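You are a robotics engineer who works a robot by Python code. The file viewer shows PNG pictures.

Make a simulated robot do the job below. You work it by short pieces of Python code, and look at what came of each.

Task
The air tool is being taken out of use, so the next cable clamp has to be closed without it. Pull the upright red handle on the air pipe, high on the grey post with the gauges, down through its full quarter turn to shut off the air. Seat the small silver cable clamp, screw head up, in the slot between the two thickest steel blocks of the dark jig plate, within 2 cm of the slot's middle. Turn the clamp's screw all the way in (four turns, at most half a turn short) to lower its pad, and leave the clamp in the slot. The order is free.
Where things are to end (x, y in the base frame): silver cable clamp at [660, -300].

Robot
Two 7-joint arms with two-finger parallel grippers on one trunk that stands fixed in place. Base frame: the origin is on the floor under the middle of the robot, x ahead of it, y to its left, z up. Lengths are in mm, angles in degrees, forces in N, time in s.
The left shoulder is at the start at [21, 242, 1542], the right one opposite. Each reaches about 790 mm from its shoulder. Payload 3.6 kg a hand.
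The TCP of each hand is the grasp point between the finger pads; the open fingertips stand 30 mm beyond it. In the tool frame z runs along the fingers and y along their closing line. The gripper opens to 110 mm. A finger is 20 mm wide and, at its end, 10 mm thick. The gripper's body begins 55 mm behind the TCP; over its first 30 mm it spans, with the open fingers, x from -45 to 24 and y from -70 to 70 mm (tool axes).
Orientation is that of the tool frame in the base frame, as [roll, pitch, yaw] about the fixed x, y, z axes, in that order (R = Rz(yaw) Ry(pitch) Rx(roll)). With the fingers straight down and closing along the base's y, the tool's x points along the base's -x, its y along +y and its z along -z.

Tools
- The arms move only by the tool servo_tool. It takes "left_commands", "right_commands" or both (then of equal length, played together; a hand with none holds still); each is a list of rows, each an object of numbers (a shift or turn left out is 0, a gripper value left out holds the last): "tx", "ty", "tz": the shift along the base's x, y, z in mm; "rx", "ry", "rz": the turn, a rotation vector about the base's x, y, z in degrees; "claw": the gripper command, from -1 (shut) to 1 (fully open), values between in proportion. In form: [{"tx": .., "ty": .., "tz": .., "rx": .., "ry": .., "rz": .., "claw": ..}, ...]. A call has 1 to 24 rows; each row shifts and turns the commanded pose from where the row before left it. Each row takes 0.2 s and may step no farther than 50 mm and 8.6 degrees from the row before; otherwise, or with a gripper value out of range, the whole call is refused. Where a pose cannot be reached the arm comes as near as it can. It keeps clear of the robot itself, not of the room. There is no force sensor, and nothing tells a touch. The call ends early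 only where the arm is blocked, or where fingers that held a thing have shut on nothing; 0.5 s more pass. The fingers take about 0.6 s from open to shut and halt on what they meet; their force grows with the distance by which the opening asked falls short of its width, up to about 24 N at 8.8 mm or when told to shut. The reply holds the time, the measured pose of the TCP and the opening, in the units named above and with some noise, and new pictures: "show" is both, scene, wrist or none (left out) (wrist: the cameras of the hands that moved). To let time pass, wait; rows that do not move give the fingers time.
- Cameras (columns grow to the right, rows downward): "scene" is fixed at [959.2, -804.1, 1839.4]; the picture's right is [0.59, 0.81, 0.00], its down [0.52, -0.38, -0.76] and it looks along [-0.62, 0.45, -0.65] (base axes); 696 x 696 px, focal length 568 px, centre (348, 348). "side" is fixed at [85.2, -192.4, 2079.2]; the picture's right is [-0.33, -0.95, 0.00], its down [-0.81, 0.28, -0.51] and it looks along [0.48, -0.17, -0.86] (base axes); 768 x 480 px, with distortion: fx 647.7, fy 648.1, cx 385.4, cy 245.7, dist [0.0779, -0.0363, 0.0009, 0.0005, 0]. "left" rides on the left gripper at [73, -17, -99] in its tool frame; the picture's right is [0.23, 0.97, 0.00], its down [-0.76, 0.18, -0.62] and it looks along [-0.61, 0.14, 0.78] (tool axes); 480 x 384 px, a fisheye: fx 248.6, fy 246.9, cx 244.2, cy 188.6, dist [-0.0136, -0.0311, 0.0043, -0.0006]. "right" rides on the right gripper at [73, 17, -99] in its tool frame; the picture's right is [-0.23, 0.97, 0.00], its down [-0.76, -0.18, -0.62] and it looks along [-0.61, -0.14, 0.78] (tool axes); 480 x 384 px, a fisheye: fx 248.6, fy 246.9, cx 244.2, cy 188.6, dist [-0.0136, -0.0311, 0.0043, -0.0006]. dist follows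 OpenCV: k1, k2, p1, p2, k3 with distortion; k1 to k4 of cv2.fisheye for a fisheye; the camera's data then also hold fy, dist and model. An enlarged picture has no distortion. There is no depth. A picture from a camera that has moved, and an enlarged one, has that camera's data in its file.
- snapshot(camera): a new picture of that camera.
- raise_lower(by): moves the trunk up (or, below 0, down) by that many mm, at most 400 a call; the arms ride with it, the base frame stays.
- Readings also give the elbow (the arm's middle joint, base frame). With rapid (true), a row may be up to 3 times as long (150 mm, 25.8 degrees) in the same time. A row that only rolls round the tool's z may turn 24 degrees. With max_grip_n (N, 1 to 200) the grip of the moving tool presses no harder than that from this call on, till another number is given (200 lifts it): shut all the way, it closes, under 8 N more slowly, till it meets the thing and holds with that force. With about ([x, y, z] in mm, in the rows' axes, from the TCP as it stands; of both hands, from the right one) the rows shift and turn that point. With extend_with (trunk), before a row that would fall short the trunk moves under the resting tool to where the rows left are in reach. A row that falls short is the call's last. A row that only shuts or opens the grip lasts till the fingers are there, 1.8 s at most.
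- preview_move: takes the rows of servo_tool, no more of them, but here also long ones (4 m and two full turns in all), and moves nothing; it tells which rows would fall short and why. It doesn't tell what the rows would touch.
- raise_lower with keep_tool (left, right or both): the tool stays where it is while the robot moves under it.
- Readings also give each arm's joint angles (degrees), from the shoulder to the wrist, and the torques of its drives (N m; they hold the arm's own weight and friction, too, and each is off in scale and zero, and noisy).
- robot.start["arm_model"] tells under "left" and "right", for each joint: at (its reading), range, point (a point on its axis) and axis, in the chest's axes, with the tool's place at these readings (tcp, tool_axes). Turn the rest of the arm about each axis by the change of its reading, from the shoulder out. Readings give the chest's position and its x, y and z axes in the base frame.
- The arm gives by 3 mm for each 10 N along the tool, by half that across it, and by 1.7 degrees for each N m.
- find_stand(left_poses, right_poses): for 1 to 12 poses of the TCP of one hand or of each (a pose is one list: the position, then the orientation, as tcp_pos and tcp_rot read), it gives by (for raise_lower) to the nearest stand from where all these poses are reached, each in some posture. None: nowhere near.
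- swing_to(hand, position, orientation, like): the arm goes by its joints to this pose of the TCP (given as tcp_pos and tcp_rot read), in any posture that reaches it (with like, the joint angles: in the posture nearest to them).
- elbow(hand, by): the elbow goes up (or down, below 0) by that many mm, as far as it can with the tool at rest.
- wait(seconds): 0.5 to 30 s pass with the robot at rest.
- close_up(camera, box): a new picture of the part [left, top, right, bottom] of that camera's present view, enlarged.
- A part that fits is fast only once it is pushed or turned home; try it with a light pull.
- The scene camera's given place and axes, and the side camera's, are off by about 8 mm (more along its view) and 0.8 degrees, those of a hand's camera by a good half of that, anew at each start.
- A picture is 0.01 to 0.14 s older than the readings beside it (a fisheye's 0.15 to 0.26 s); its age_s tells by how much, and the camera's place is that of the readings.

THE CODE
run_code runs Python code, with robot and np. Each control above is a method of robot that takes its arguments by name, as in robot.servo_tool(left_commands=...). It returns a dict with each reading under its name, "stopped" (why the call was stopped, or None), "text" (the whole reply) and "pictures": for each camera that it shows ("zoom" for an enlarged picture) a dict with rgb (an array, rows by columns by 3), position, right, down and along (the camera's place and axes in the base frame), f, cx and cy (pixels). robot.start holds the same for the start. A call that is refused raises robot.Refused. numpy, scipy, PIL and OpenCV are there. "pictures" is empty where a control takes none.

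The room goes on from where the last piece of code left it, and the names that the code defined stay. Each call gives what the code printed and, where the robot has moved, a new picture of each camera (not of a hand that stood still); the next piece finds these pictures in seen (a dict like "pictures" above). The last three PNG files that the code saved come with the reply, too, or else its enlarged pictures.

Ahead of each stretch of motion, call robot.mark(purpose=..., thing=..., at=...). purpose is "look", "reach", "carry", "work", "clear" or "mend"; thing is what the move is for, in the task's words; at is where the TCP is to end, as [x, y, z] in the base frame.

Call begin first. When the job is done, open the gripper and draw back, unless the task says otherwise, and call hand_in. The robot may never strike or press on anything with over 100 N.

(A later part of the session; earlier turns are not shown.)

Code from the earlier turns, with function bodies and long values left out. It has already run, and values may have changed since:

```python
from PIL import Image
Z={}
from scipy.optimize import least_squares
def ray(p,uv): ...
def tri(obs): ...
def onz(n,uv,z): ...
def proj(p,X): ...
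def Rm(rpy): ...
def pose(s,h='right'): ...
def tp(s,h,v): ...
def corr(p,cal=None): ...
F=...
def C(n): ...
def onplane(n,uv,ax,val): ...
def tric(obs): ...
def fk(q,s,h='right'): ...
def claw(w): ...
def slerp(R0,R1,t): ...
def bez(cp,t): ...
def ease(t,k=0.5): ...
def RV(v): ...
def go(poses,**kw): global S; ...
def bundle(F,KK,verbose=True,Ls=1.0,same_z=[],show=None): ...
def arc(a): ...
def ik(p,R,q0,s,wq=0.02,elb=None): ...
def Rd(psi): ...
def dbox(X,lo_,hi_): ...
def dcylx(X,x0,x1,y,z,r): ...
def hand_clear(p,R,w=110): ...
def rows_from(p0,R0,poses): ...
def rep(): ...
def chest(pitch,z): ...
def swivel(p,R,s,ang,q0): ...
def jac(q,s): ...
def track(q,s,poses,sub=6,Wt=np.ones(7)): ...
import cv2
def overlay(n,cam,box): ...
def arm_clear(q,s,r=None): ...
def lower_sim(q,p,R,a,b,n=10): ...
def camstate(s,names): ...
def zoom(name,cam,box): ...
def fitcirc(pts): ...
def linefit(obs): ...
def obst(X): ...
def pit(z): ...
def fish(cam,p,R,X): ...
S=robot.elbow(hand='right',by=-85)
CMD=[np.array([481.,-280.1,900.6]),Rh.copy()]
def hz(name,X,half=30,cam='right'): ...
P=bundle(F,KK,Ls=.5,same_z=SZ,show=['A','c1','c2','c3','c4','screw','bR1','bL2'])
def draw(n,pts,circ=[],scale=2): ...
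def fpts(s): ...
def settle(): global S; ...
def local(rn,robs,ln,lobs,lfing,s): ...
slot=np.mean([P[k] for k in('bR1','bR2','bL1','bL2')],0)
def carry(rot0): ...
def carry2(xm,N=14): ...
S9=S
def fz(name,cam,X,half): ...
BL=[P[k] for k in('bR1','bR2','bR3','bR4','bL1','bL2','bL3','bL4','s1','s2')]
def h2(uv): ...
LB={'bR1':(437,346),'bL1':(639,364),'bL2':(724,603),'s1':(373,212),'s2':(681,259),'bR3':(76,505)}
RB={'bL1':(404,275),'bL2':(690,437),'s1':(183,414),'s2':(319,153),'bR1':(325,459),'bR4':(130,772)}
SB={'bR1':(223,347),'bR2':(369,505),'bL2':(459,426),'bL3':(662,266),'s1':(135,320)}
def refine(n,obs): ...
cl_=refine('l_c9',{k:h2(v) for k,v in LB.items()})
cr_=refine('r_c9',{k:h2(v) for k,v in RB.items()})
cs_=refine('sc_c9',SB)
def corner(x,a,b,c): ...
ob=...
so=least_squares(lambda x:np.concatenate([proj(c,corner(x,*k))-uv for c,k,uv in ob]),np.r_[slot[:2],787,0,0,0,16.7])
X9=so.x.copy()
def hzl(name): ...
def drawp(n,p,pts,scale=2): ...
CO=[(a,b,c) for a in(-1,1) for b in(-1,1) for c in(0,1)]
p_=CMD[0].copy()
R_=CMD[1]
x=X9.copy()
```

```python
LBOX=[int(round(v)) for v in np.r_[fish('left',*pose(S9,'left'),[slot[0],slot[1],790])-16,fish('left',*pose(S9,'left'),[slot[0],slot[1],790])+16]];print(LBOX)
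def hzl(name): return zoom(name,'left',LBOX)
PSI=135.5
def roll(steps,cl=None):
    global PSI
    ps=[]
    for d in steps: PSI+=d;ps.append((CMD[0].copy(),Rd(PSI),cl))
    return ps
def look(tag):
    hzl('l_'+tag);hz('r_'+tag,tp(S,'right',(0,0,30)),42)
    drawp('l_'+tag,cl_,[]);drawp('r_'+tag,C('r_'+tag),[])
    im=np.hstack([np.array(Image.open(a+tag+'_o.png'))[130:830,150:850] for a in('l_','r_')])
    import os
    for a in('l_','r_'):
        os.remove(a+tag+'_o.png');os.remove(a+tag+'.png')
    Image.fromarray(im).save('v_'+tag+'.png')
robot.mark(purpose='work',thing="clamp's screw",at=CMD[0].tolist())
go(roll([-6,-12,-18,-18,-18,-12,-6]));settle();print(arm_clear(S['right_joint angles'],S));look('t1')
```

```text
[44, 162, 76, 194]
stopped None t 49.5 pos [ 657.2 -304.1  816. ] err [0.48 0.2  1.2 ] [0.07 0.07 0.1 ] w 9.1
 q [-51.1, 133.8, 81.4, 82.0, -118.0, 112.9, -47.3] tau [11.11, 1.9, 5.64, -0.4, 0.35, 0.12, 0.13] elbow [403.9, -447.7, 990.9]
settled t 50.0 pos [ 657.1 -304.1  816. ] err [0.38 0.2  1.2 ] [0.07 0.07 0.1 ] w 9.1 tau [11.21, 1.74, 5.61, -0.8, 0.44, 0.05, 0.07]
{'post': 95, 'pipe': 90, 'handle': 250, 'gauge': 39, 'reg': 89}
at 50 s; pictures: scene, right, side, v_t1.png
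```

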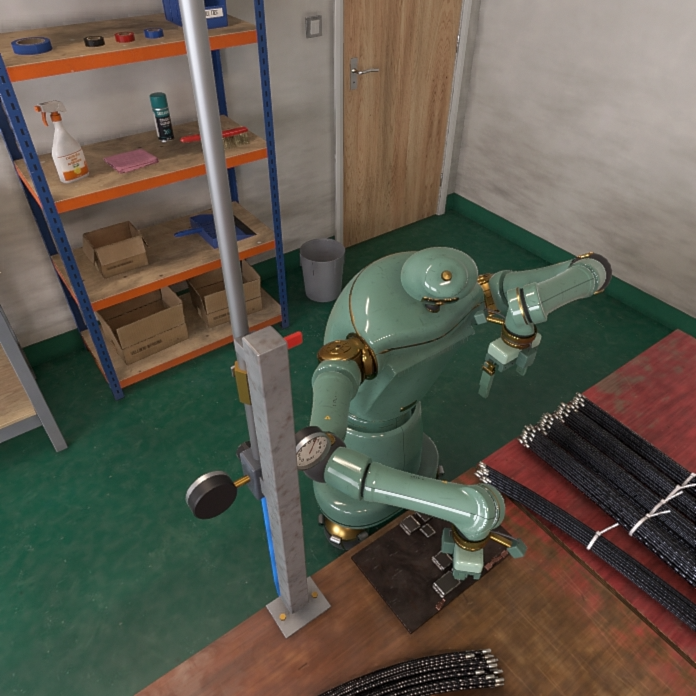

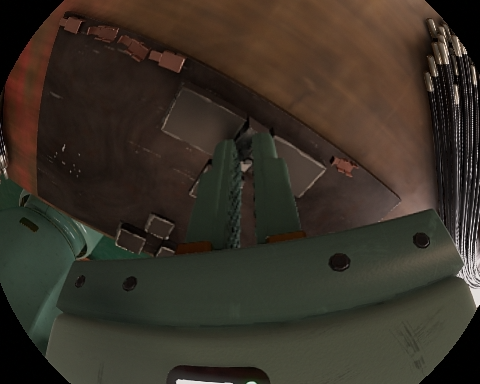

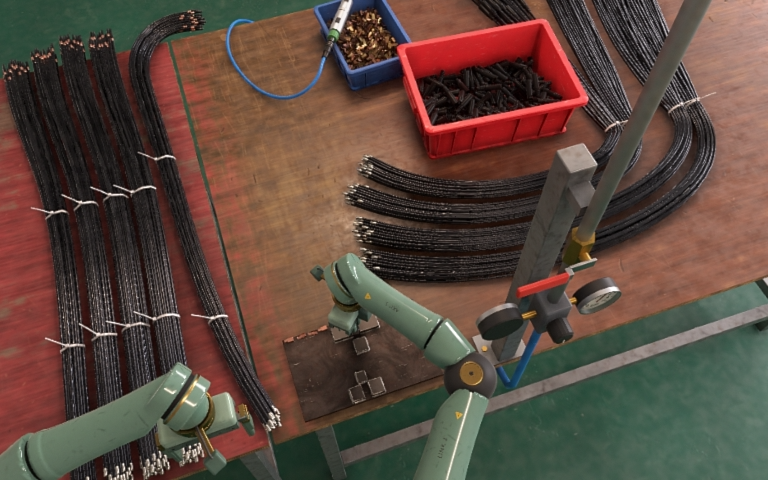

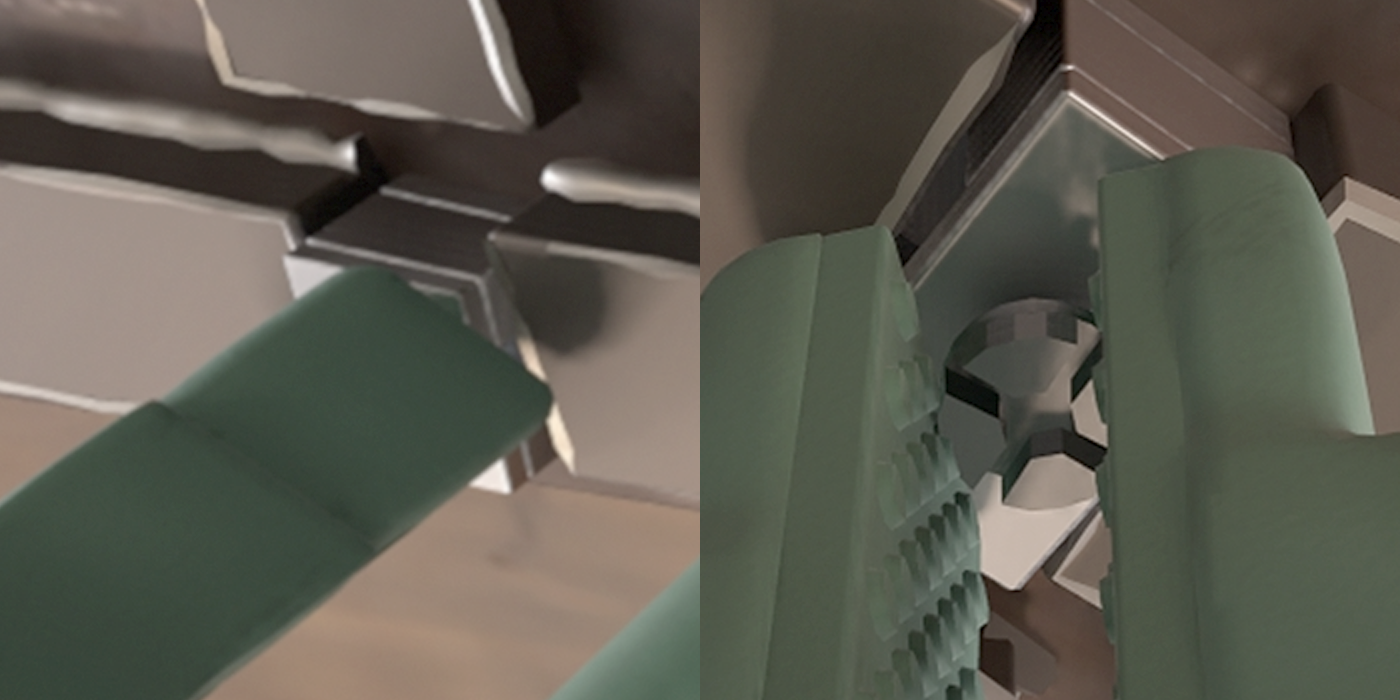

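```python
def prof(total,vmax=20):
    sg=np.sign(total);T=abs(total);ramp=[.35,.7];n=int(np.ceil(T/vmax-2*sum(ramp)));w=np.array(ramp+[1]*n+ramp[::-1]);return list(sg*w*T/w.sum())
st=prof(-203);print(robot.preview_move(right_commands=[{'rz':float(d)} for d in st])['text'])
assert 'every row' in robot.preview_move(right_commands=[{'rz':float(d)} for d in st])['text']
go(roll(st));settle();print(arm_clear(S['right_joint angles'],S),PSI);look('t2')
```

```text
every row is in reach
stopped None t 53.0 pos [ 655.1 -305.1  816.2] err [-1.62 -0.8   1.4 ] [-0.11 -0.26 -0.2 ] w 9.1
 q [-53.1, 133.4, 84.2, 82.4, -120.5, 114.3, 155.7] tau [12.02, 1.28, 5.26, -1.09, 0.01, -0.11, 0.07] elbow [402.1, -450.2, 985.0]
settled t 53.5 pos [ 655.3 -305.   816.2] err [-1.42 -0.7   1.4 ] [-0.24 -0.21 -0.2 ] w 9.1 tau [11.69, 1.08, 5.44, -1.14, 0.06, -0.19, 0.07]
{'post': 95, 'pipe': 90, 'handle': 255, 'gauge': 42, 'reg': 92} -157.49999999999997
at 53 s; pictures: scene, right, side, v_t2.png
```

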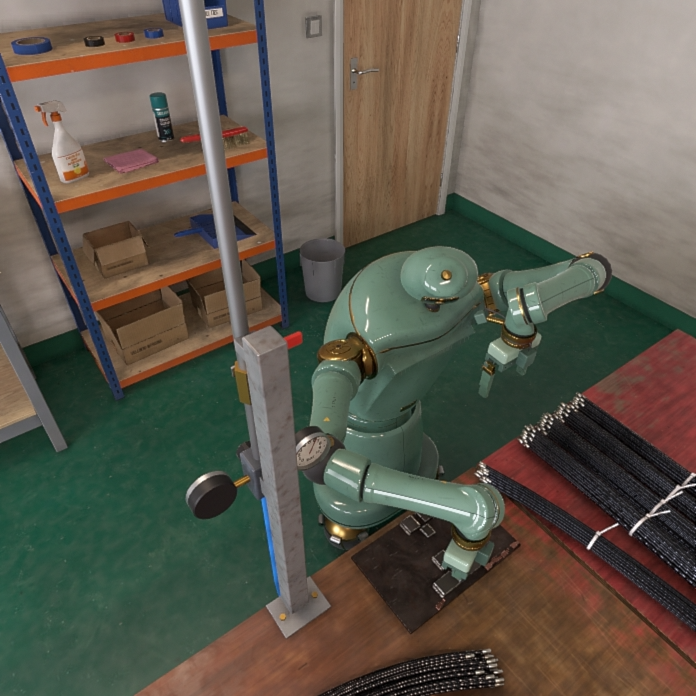

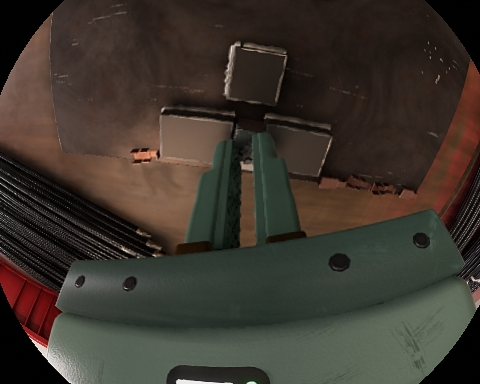

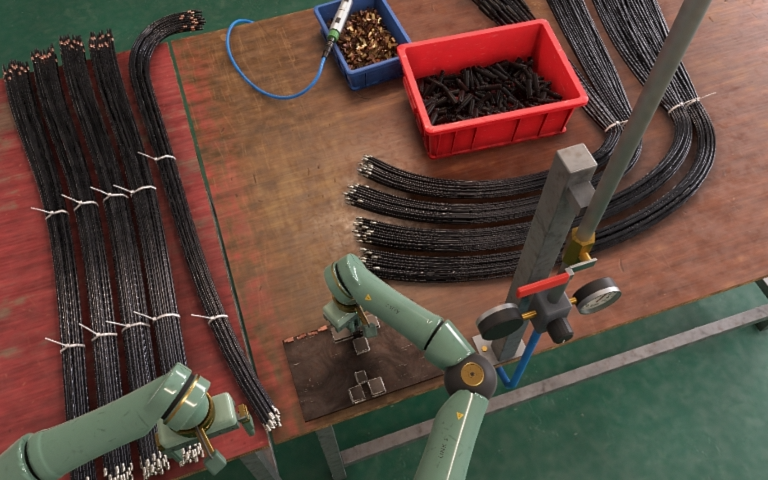

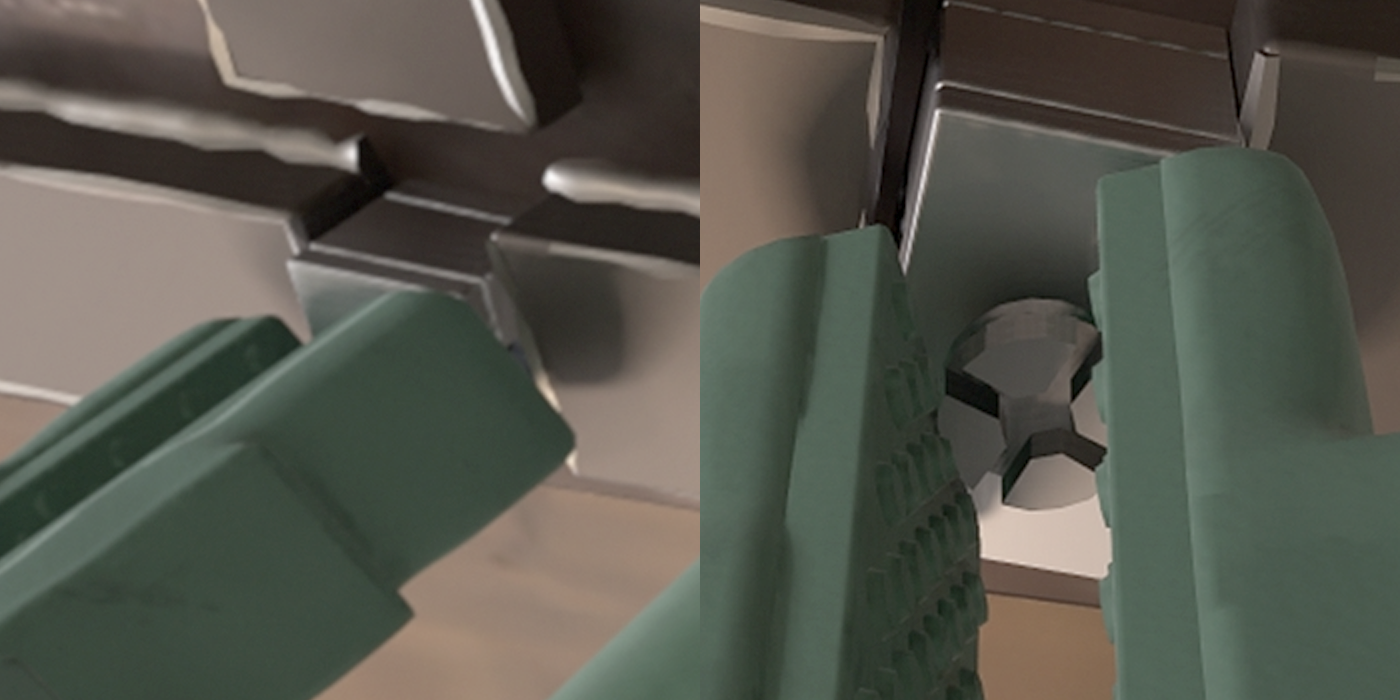

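```python
def windback(a=300):
    go([(CMD[0].copy(),CMD[1],claw(18))]+roll(prof(a,23)));settle();print(arm_clear(S['right_joint angles'],S),PSI)
robot.mark(purpose='reach',thing="clamp's screw",at=CMD[0].tolist())
windback();look('t3');fz('sc_t3','scene',[slot[0],slot[1],790],25);
```

```text
stopped None t 57.3 pos [ 656.5 -309.4  815. ] err [-0.22 -5.1   0.2 ] [-0.93 -0.55 -0.3 ] w 16.7
 q [-38.6, 136.8, 60.4, 82.2, -101.2, 98.7, -139.6] tau [10.87, 6.45, 7.59, 2.0, 3.0, 0.59, -0.14] elbow [395.9, -435.9, 1034.4]
settled t 57.8 pos [ 656.4 -309.4  814.8] err [-0.32 -5.1   0.  ] [-0.93 -0.55 -0.3 ] w 16.7 tau [11.0, 6.76, 8.15, 1.73, 3.05, 0.62, -0.06]
{'post': 103, 'pipe': 87, 'handle': 206, 'gauge': 10, 'reg': 79} 142.5
at 58 s; pictures: scene, right, side, v_t3.png, sc_t3.png
```

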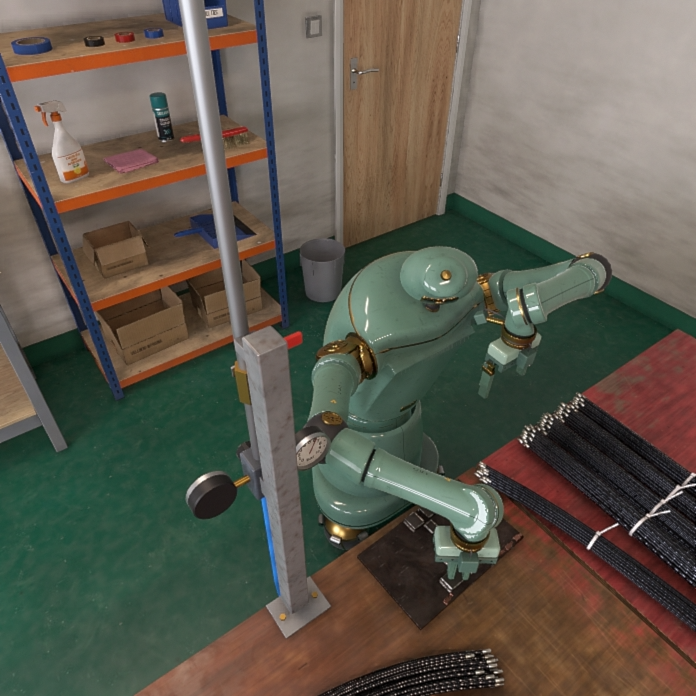

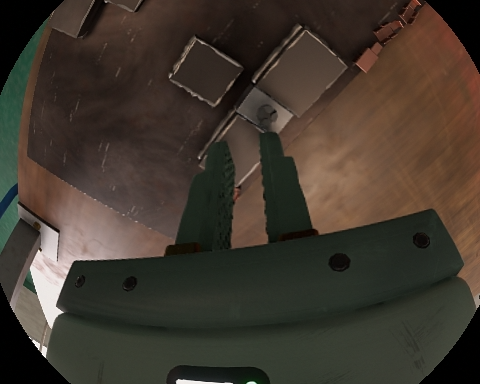

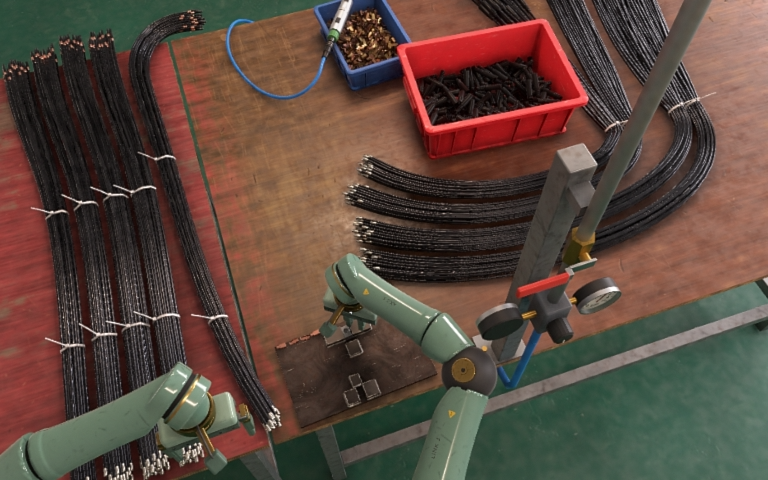

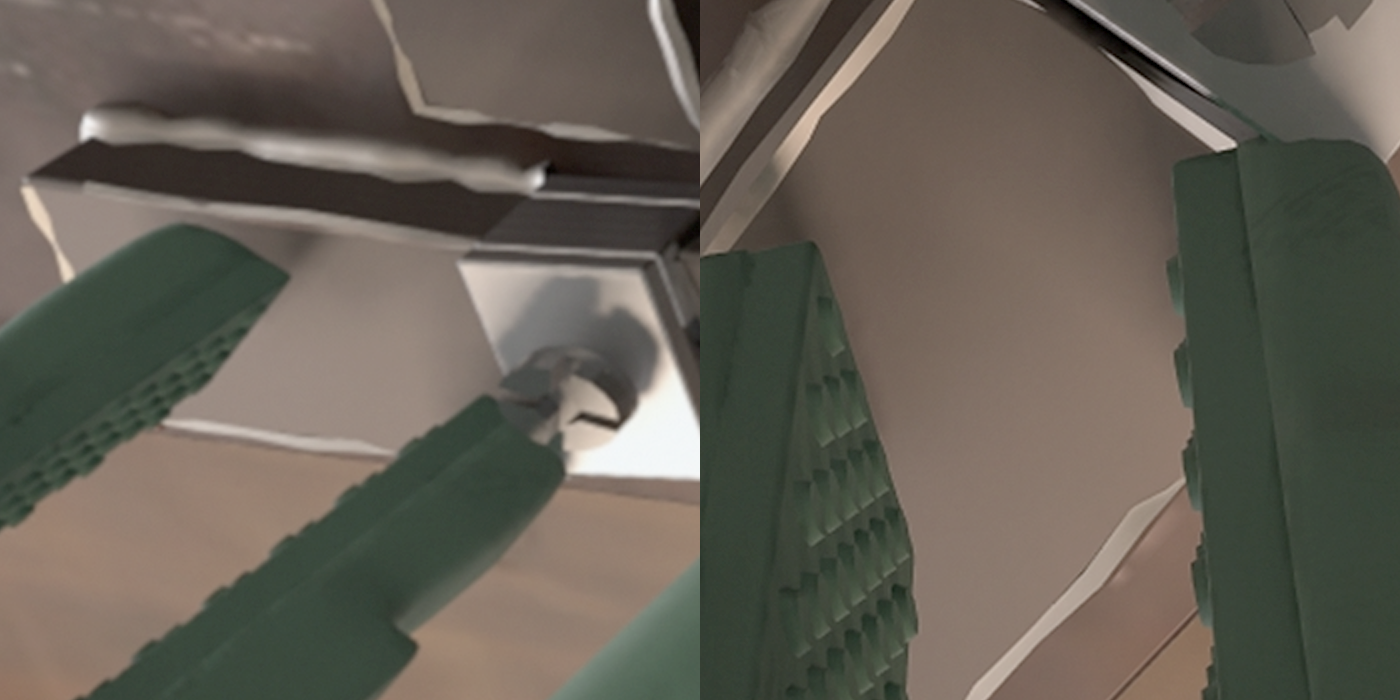

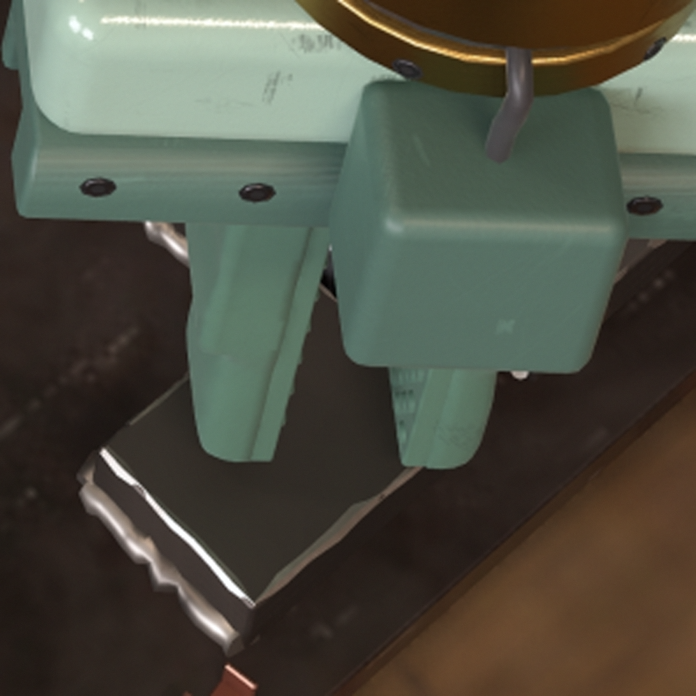

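```python
p_=CMD[0].copy();R_=CMD[1]
robot.mark(purpose='mend',thing='silver cable clamp',at=(p_+[0,-7,12]).tolist())
go([(p_+[0,-4,0],R_),(p_+[0,-7,0.5],R_),(p_+[0,-7.5,5],R_),(p_+[0,-7,12],R_)]);settle();S12=S
zoom('sd_j12','side',[270,280,470,430]);zoom('l_c12','left',[48,160,84,196]);hz('r_c12',[655,-288,783],60)
drawp('l_c12',cl_,[]);drawp('r_c12',cl_,[])
Image.fromarray(Z['sd_j12']['rgb']).save('sd_j12.png')
```

```text
stopped None t 58.8 pos [ 656.4 -310.5  826. ] err [-0.32  0.8  -0.8 ] [-0.28 -0.04 -0.3 ] w 18.0
 q [-38.2, 136.4, 61.8, 81.2, -101.6, 101.4, -141.7] tau [12.7, 2.78, 6.21, -2.92, 0.1, 0.01, 0.04] elbow [396.8, -438.4, 1038.1]
settled t 59.3 pos [ 657.2 -311.   826.8] err [0.48 0.3  0.  ] [-0.28 -0.04 -0.3 ] w 18.0 tau [13.15, 1.9, 6.25, -2.39, 0.05, -0.01, 0.13]
at 59 s; pictures: scene, right, side, l_c12_o.png, r_c12_o.png, sd_j12.png
```

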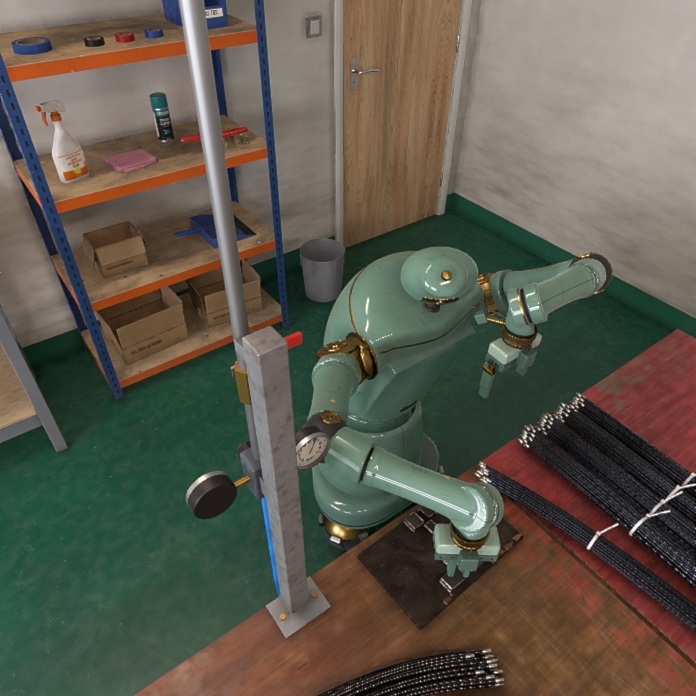

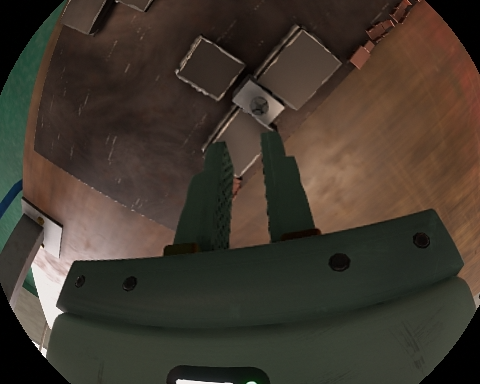

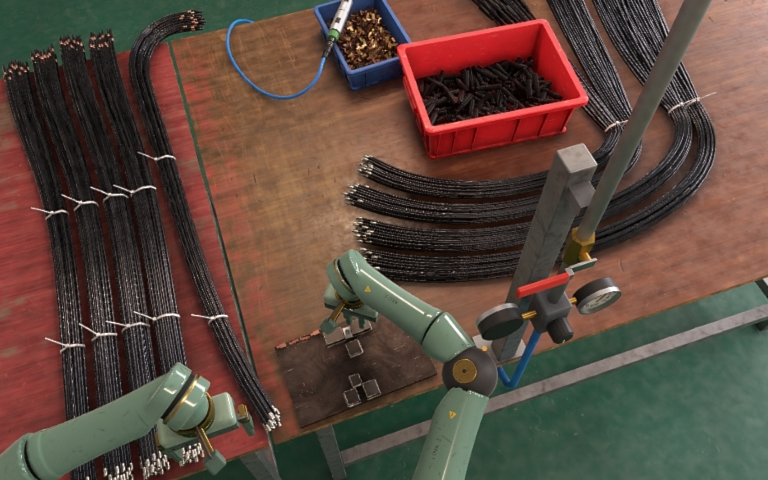

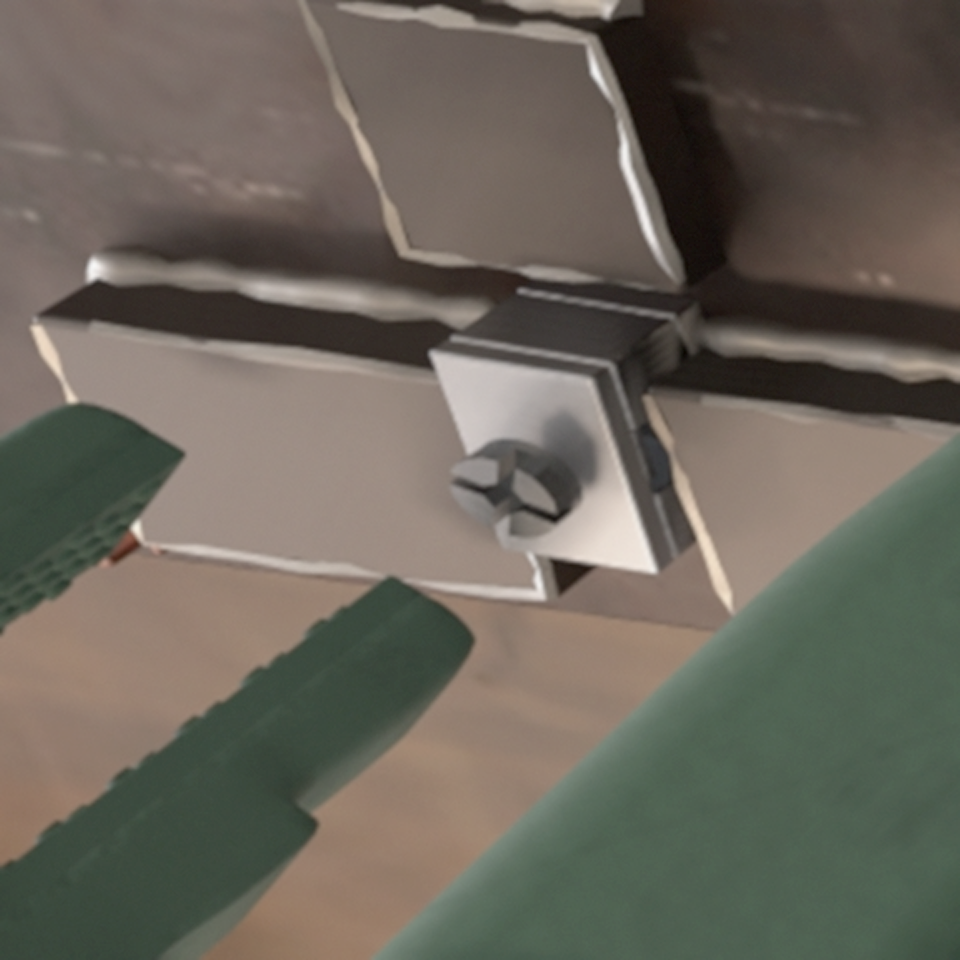

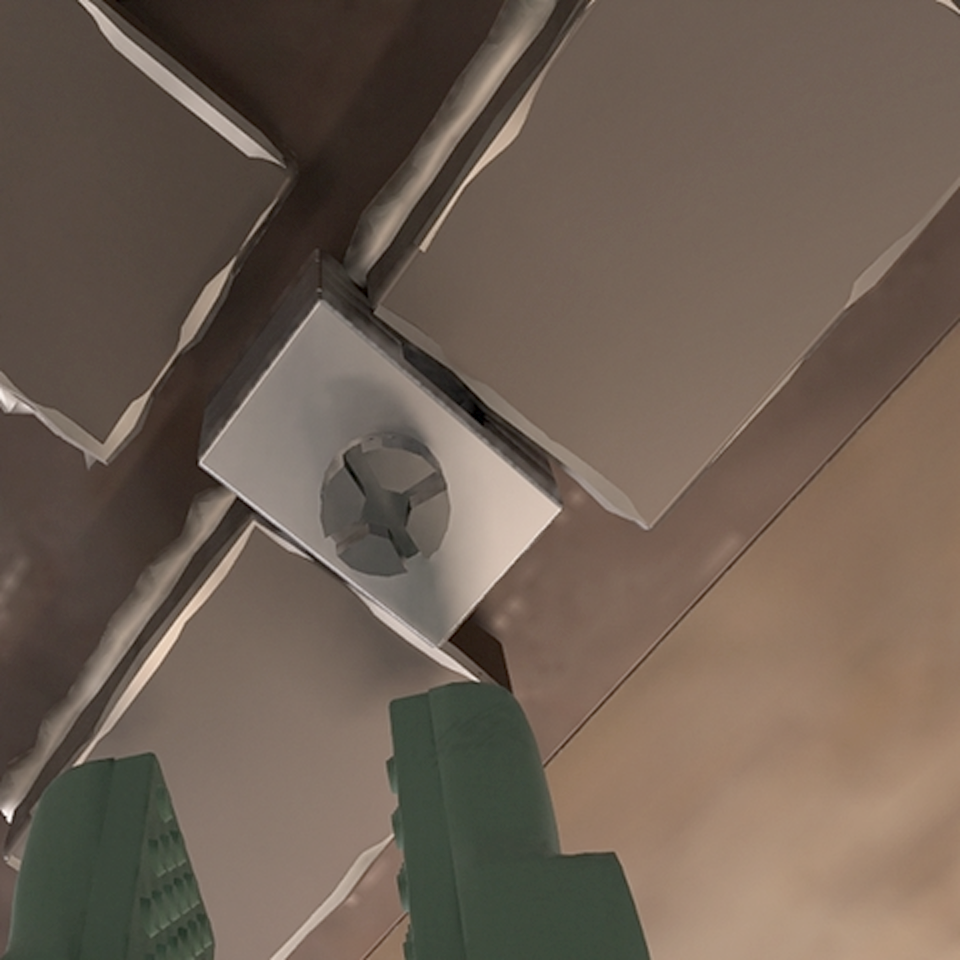

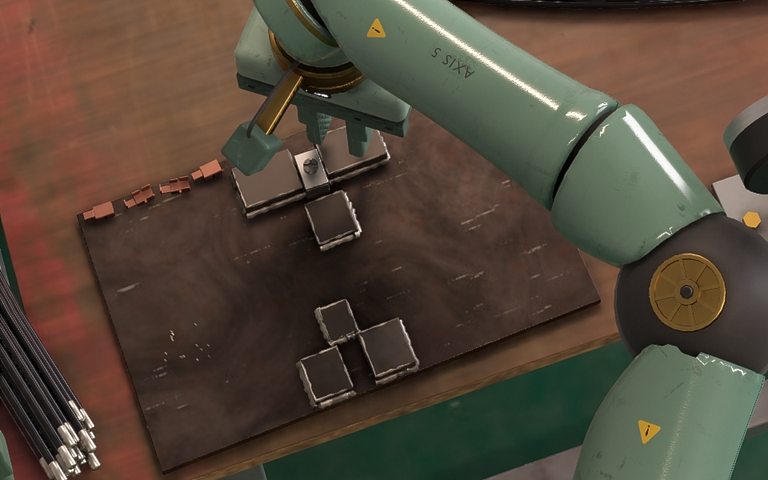

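```python
P0=dict(P)
zA=P0['A'][2]
new={k:onplane('sd_j12',uv,2,zA)-onplane('sd_jig',dict(F[k])['sd_jig'],2,zA)+P0[k] for k,uv in (('A',(600,299)),('B',(163,472)),('C',(77,214)))}
def jigmove(x,X): return RV([0,0,x[2]])@(X-slot)+slot+[x[0],x[1],0]
so=least_squares(lambda x:np.concatenate([(jigmove(x,P0[k])-v)[:2] for k,v in new.items()]),np.zeros(3));JM=so.x;print('jig shift',JM,so.fun)
for k in ['A','B','C','D','bR1','bR2','bR3','bR4','bL1','bL2','bL3','bL4','s1','s2','s3','s4']: P[k]=jigmove(JM,P0[k])
cl_=refine('l_c12',{k:h2(v) for k,v in {'bR2':(549,598),'bL1':(644,389),'s1':(401,255),'s2':(684,287),'bR4':(32,323),'bR3':(142,545)}.items()})
cr_=refine('r_c12',{k:h2(v) for k,v in {'bL1':(374,311),'bL2':(650,529),'s1':(104,463),'s2':(289,167),'bR1':(254,520),'bR4':(4,858)}.items()})
ob=[(cl_,(-1,-1,1),h2((428,353))),(cl_,(-1,1,1),h2((596,376))),(cl_,(1,1,1),h2((659,574))),
(cr_,(-1,1,1),h2((321,300))),(cr_,(1,1,1),h2((562,509))),(cr_,(-1,-1,1),h2((197,463))),(cr_,(1,-1,1),h2((439,648))),(cr_,(-1,1,0),h2((319,248)))]
so=least_squares(lambda x:np.concatenate([proj(c,corner(np.r_[x,16.65],*k))-uv for c,k,uv in ob]),np.r_[648,-288,767.6,0,0,0]);print(so.x,so.fun,jigmove(JM,slot));X12=np.r_[so.x,16.65]
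def onp(p,uv,z): o,d=ray(p,uv);return o+d*(z-o[2])/d[2]
ct=corner(X12,0,0,1)
def headfit(p,uvs,ct):
    so=least_squares(lambda x:[np.linalg.norm((onp(p,h2(uv),ct[2]+x[0])-ct)[:2])-5 for uv in uvs],[6.]);return so.x,so.fun
print('head h',headfit(cr_,[(380,576),(335,548),(321,500),(449,505),(435,548),(395,447)],ct),headfit(cl_,[(451,480),(470,457),(520,552),(556,520),(540,482)],ct))
a=onp(cr_,h2((358,450)),ct[2]+6.3);b=onp(cr_,h2((424,560)),ct[2]+6.3);print('cross',np.degrees(np.arctan2(*(b-a)[1::-1])))
```

```text
jig shift [-1.66 18.43  2.68] [-0.09  0.06  0.68 -0.17 -0.59  0.11]
l_c12 [ 0.3   0.17 -0.38 -0.99 -0.86 -1.39] 1.6630356759183087
r_c12 [-0.01 -0.    0.   -0.99  0.03 -1.06] 1.8278963099530756
[ 645.73 -287.17  768.23   -0.73   -0.06    0.45] [ 1.69 -0.22 -2.17  0.78 -1.24 -1.76  0.18 -0.44  0.81 -0.61  1.64 -0.63 -0.52  0.03 -0.47  1.11] [ 653.26 -286.96  780.16]
head h (array([5.92]), array([ 0.16, -0.12,  0.17, -0.16, -0.14, -0.07])) (array([7.09]), array([-0.5 ,  0.32,  1.86,  0.32,  0.81]))
cross -18.628369310543942
at 59 s; pictures: none, as the robot has not moved
```

```python
print(P['bL3'],P['bL4'],'terminal',[onplane('sd_j12',uv,2,771) for uv in[(222,171),(203,179),(190,178)]])
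R_=CMD[1]
ps=[([655,-304,830],R_,claw(12)),([652,-282,832],R_,-1),([648,-252,830],R_,-1),([646,-226,824],R_,-1),([645,-216,815],R_,-1),([645,-216,807],R_,-1),([645,-218,804.5],R_,-1)]
o=track(S['right_joint angles'],S,ps+[([645,-243,804.5],R_)]);print([arm_clear(q,S)['gauge'] for q in o]);print(np.array(o))
```

```text
[ 665.25 -236.68  780.79] [ 635.47 -237.93  779.72] terminal [array([ 670.37, -230.91,  771.  ]), array([ 669.06, -217.2 ,  771.  ]), array([ 672.69, -209.13,  771.  ])]
[9, 12, 18, 28, 34, 35, 35, 24]
[[ -37.95  136.66   62.1    81.87 -101.35  101.57 -141.2 ]
 [ -38.09  138.32   63.15   83.48 -101.07  101.43 -137.81]
 [ -38.89  140.8    64.64   85.34 -100.76  100.66 -133.  ]
 [ -40.19  143.35   65.88   86.22 -100.58   99.55 -128.93]
 [ -41.42  144.24   66.31   86.79 -100.78   98.33 -126.8 ]
 [ -42.3   144.12   66.27   87.1  -101.08   97.37 -126.11]
 [ -42.52  143.84   66.16   87.22 -101.2    97.09 -126.13]
 [ -41.81  140.87   65.05   87.4  -101.53   97.33 -129.11]]
at 59 s; pictures: none, as the robot has not moved
```

```python
robot.mark(purpose='mend',thing='dark jig plate',at=[645,-242,804.5])
go(ps+[([645,y,804.5],R_,-1) for y in(-222,-226,-230,-234,-237.5,-240,-241.5)]);settle()
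def jigmeas(name):
    zoom(name,'side',[270,280,470,430])
    g0=cv2.cvtColor(Z['sd_jig']['rgb'],cv2.COLOR_RGB2GRAY);g1=cv2.cvtColor(Z[name]['rgb'],cv2.COLOR_RGB2GRAY);pr=[]
    for (u,v),h,z in (((375,350),55,775),((145,185),38,770),((200,330),28,767.6),((357,215),26,774)):
        r=cv2.matchTemplate(g1[v-h-35:v+h+35,u-h-45:u+h+45],g0[v-h:v+h,u-h:u+h],cv2.TM_CCOEFF_NORMED);_,m,_,l=cv2.minMaxLoc(r)
        if m>.55: pr.append((onplane('sd_jig',(u,v),2,z),onplane(name,(u+l[0]-45,v+l[1]-35),2,z)))
    so=least_squares(lambda x:np.concatenate([(jigmove(x,a)-b)[:2] for a,b in pr]),np.zeros(3));print('jig',so.x,len(pr),so.fun);return so.x
JM=jigmeas('sd_j13')
```

```text
stopped None t 62.6 pos [ 644.5 -235.9  805.6] err [-0.5  5.6  1.1] [0.64 0.01 0.2 ] w 0.0
 q [-40.8, 141.4, 64.2, 87.7, -99.7, 96.2, -128.5] tau [13.37, -3.65, 2.19, -4.43, -1.97, 0.8, 0.09] elbow [418.9, -413.8, 1035.9]
settled t 63.1 pos [ 644.5 -236.4  805.6] err [-0.5  5.1  1.1] [0.64 0.01 0.2 ] w 0.0 tau [12.83, -3.06, 2.8, -4.45, -1.81, 0.8, 0.13]
jig [-2.32  5.69  1.34] 4 [-0.18 -0.41  0.13 -0.13  0.08  0.16 -0.02  0.37]
at 63 s; pictures: scene, right, side, sd_j13.png
```

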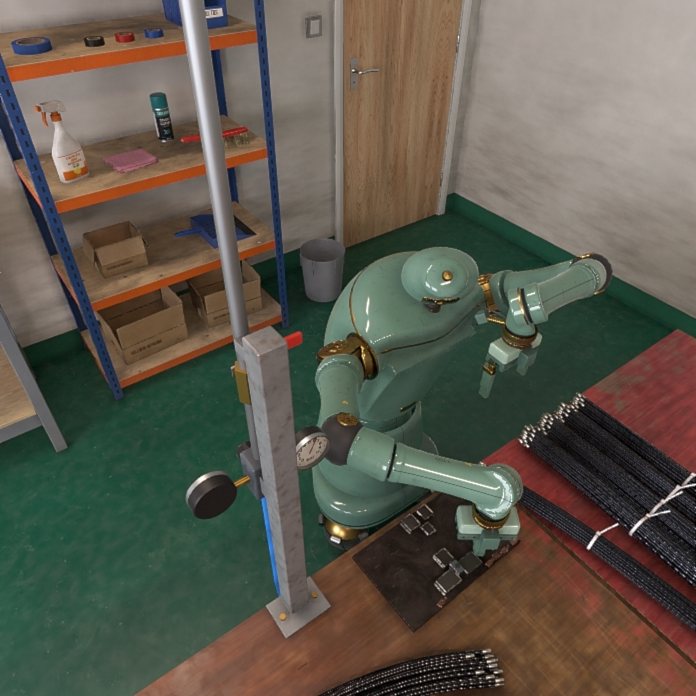

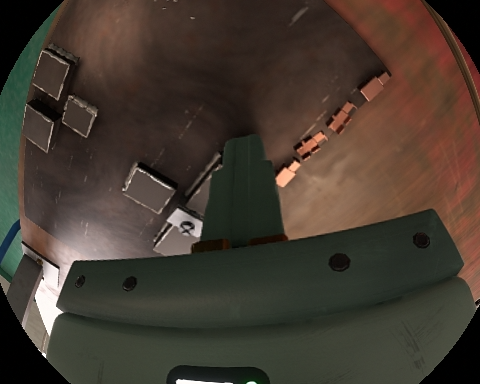

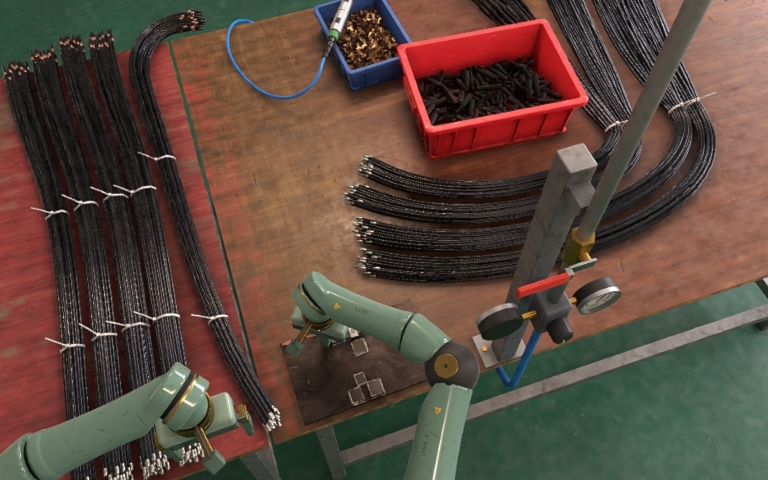

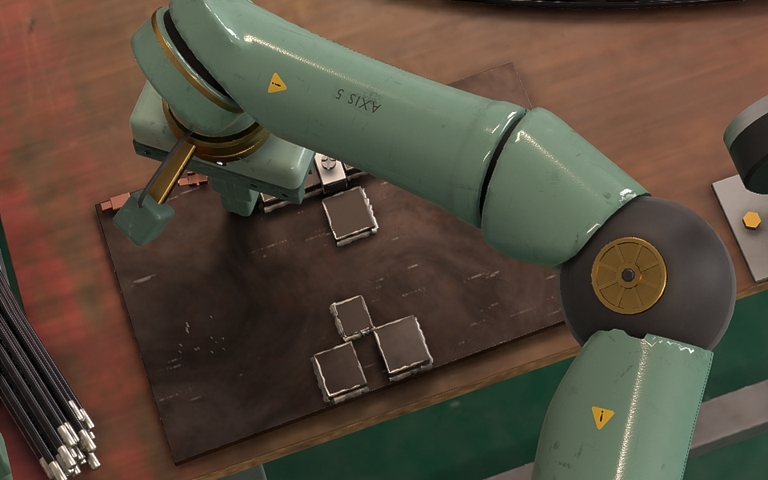

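```python
def unjig(x,X): return RV([0,0,-x[2]])@(X-slot-[x[0],x[1],0])+slot
cpos=jigmove(JM,unjig([-1.66,18.43,2.68],X12[:3]));print(cpos)
for k in ['A','B','C','D','bR1','bR2','bR3','bR4','bL1','bL2','bL3','bL4','s1','s2','s3','s4']: P[k]=jigmove(JM,P0[k])
tx,ty=cpos[0]+1.0,cpos[1]+0.3
robot.mark(purpose='reach',thing="clamp's screw",at=[float(tx),float(ty),816])
go([([645,-234,805],R_,-1),([645,-230,811],R_,-1),([645,-233,823],R_,-1),([645,-248,831],R_,claw(24)),([tx,-274,832],R_,claw(24)),([tx,ty+5,829],R_),([tx,ty,825],R_),([tx,ty,822.5],R_)]);settle();print(arm_clear(S['right_joint angles'],S))
hzl('l_c14');hz('r_c14',tp(S,'right',(0,0,36)),55)
cl_=refine('l_c12',{k:h2(v) for k,v in {}.items()}) if False else cl_
drawp('l_c14',cl_,[]);drawp('r_c14',C('r_c14'),[P[k] for k in('bR1','bR2','bL1','bL2','s1','s2')]+fpts(S))
```

```text
[ 645.06 -299.73  768.23]
stopped None t 64.9 pos [ 644.8 -298.9  822.7] err [-1.26  0.53  0.2 ] [ 0.14  0.02 -0.1 ] w 23.9
 q [-38.3, 135.4, 62.6, 85.4, -102.0, 100.8, -138.3] tau [12.68, 2.68, 6.18, -2.85, 0.01, -0.01, 0.05] elbow [396.1, -441.7, 1035.8]
settled t 65.4 pos [ 644.8 -298.8  822.8] err [-1.26  0.63  0.3 ] [ 0.06  0.08 -0.1 ] w 23.9 tau [13.15, 2.56, 6.41, -2.25, 0.06, 0.0, 0.05]
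{'post': 103, 'pipe': 85, 'handle': 206, 'gauge': 10, 'reg': 76}
at 65 s; pictures: scene, right, side, r_c14.png, l_c14_o.png, r_c14_o.png
```

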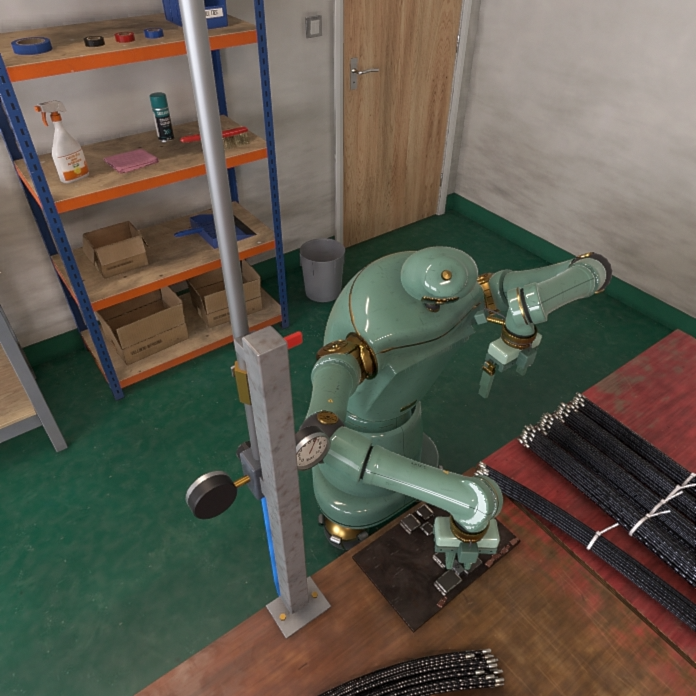

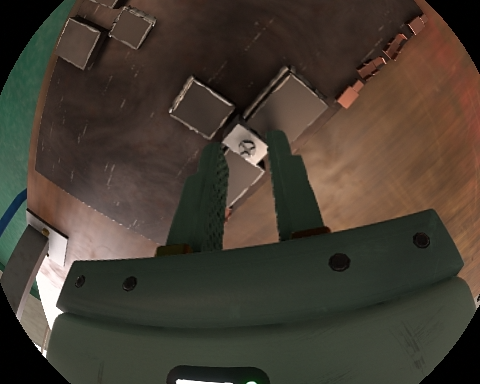

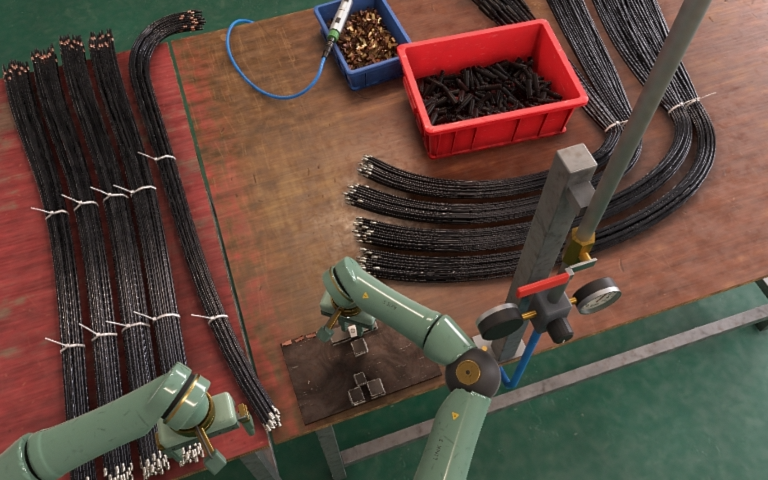

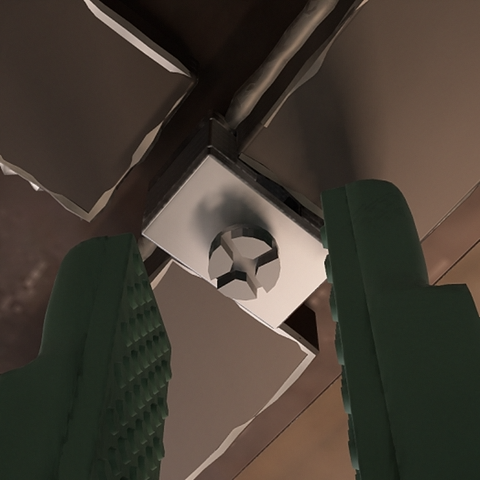

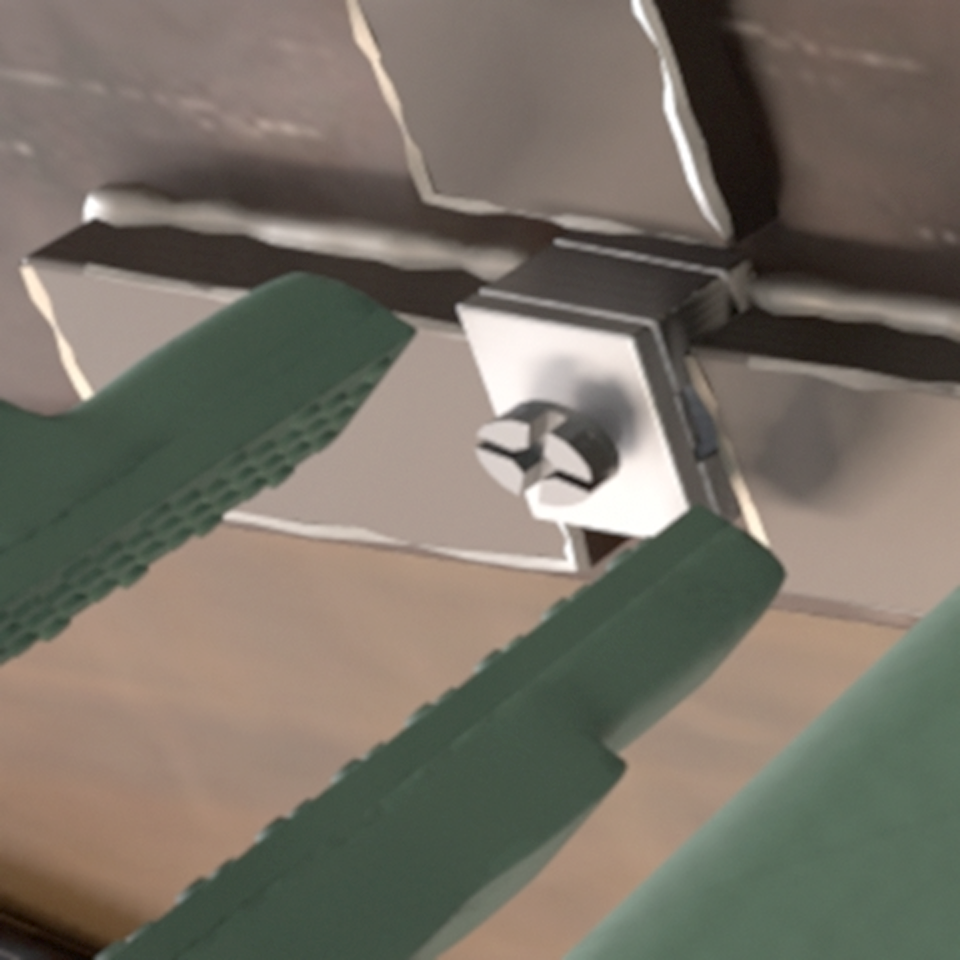

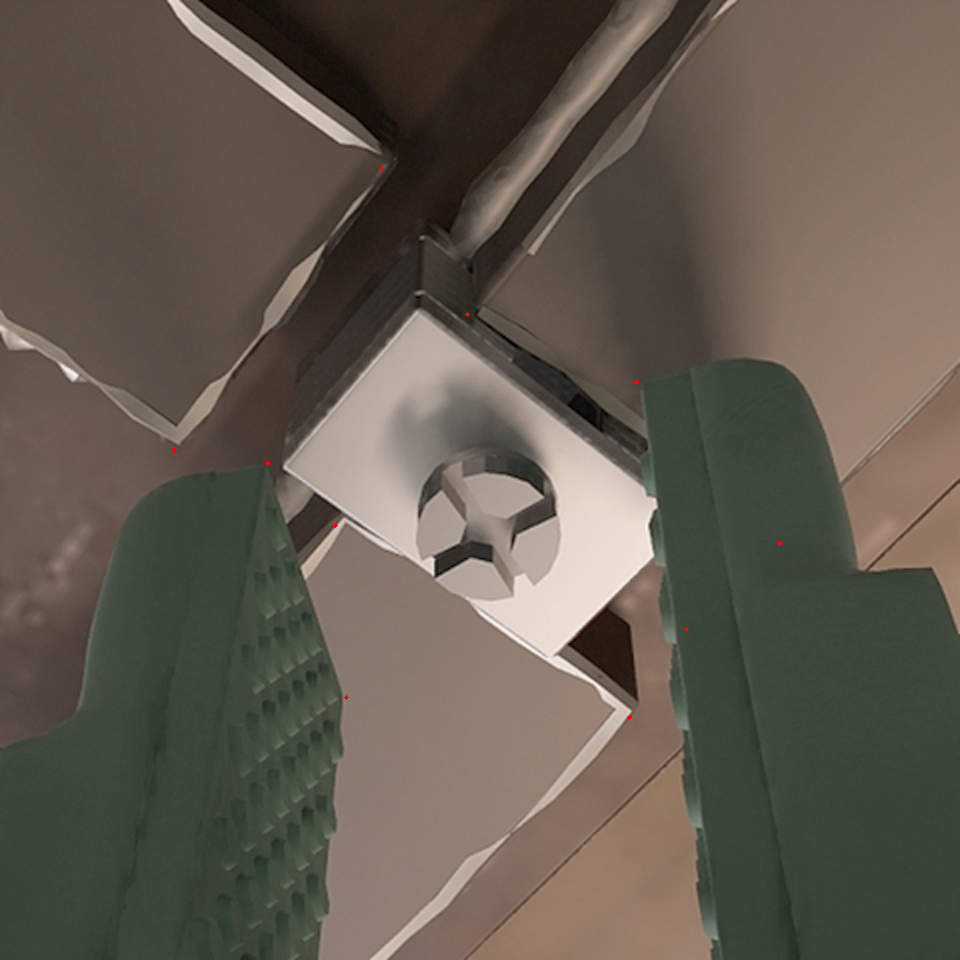

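```python
cl_=refine('l_c14',{k:h2(v) for k,v in {'bR2':(582,573),'bL1':(686,345),'s1':(422,200),'s2':(730,243),'bR4':(20,258)}.items()})
def rel(rn,lob,rob,lf,x0):
    def f(x):
        X=np.r_[x[0],x[1],767.9,0,0,x[2],16.65];p=dict(C(rn));p['position']=p['position']+x[3:6]
        r=[proj(cl_,corner(X,*k))-h2(uv) for k,uv in lob]+[proj(p,corner(X,*k))-h2(uv) for k,uv in rob]
        r+=[proj(cl_,fpts(S)[i]+x[3:6])-h2(uv) for i,uv in lf]
        return np.concatenate(r)
    so=least_squares(f,np.r_[x0[:2],0,0,0,0]);x=so.x;tipc=tp(S,'right',(0,0,30.3))+x[3:6]
    p=dict(C(rn));p['position']=p['position']+x[3:6]
    ct=np.r_[x[0],x[1],767.9+16.65]
    print('clamp',x[:3],'delta',x[3:6],'tip - body top centre',tipc-ct,'res',np.abs(so.fun).max());return ct,tipc,p
ct,tipc,cr_=rel('r_c14',[((-1,-1,1),(455,306)),((-1,1,1),(636,336))],[((-1,1,1),(418,306)),((-1,-1,1),(283,468)),((1,-1,1),(553,658))],[(1,(416,331)),(0,(697,505))],cpos)
print(headfit(cr_,[(488,600),(440,584),(417,535),(559,527),(545,573),(505,474)],ct),headfit(cl_,[(476,445),(490,425),(500,485),(560,505),(590,485),(570,448)],ct))
```

```text
l_c14 [ 0.31  0.1  -0.19 -0.26 -0.24 -2.41] 2.158641882940477
clamp [ 645.47 -299.41   -0.52] delta [ 0.08 -0.45  1.06] tip - body top centre [-0.63  0.2   9.01] res 2.296103912443641
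(array([6.62]), array([ 0.07,  0.07, -0.01,  0.02, -0.06,  0.1 ])) (array([6.8]), array([-0.1 , -0.09,  0.14, -0.21, -0.07,  0.03]))
at 65 s; pictures: none, as the robot has not moved
```

```python
p5=C('r_c5');a=onp(p5,(302,345),776.5);b=onp(p5,(180.5,129),776.5);print('initial head height',headfit(p5,[(488,629),(420,603),(396,545),(582,540),(574,577),(500,463)],(a+b)/2))
p_=CMD[0].copy()
go([(p_+[.4,-.1,-3.5],R_,claw(20)),(p_+[.7,-.2,-6.5],R_,claw(17)),(p_+[.7,-.2,-6.5],R_),(p_+[.7,-.2,-6.5],R_,-1)]);settle();look('t4')
print([ (proj(cl_,X)+.5)*2-[150,130] for X in fpts(S)])
```

```text
initial head height (array([6.97]), array([ 0.02,  0.13,  0.11, -0.07, -0.14,  0.07]))
stopped None t 66.6 pos [ 646.8 -299.2  815.2] err [ 0.04  0.43 -0.8 ] [ 0.12  0.16 -0.1 ] w 9.2
 q [-39.0, 135.5, 62.4, 85.2, -101.9, 100.0, -138.0] tau [12.37, 2.54, 5.94, -1.75, 0.2, 0.06, 0.1] elbow [396.2, -443.8, 1031.6]
settled t 67.1 pos [ 646.7 -299.2  815.2] err [-0.06  0.43 -0.8 ] [ 0.12  0.16 -0.1 ] w 9.2 tau [12.06, 2.33, 6.19, -2.28, 0.25, 0.0, 0.06]
[array([533.67, 291.48]), array([423.77, 222.92]), array([449.91, 394.56]), array([341.07, 328.72])]
at 67 s; pictures: scene, right, side, v_t4.png
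```

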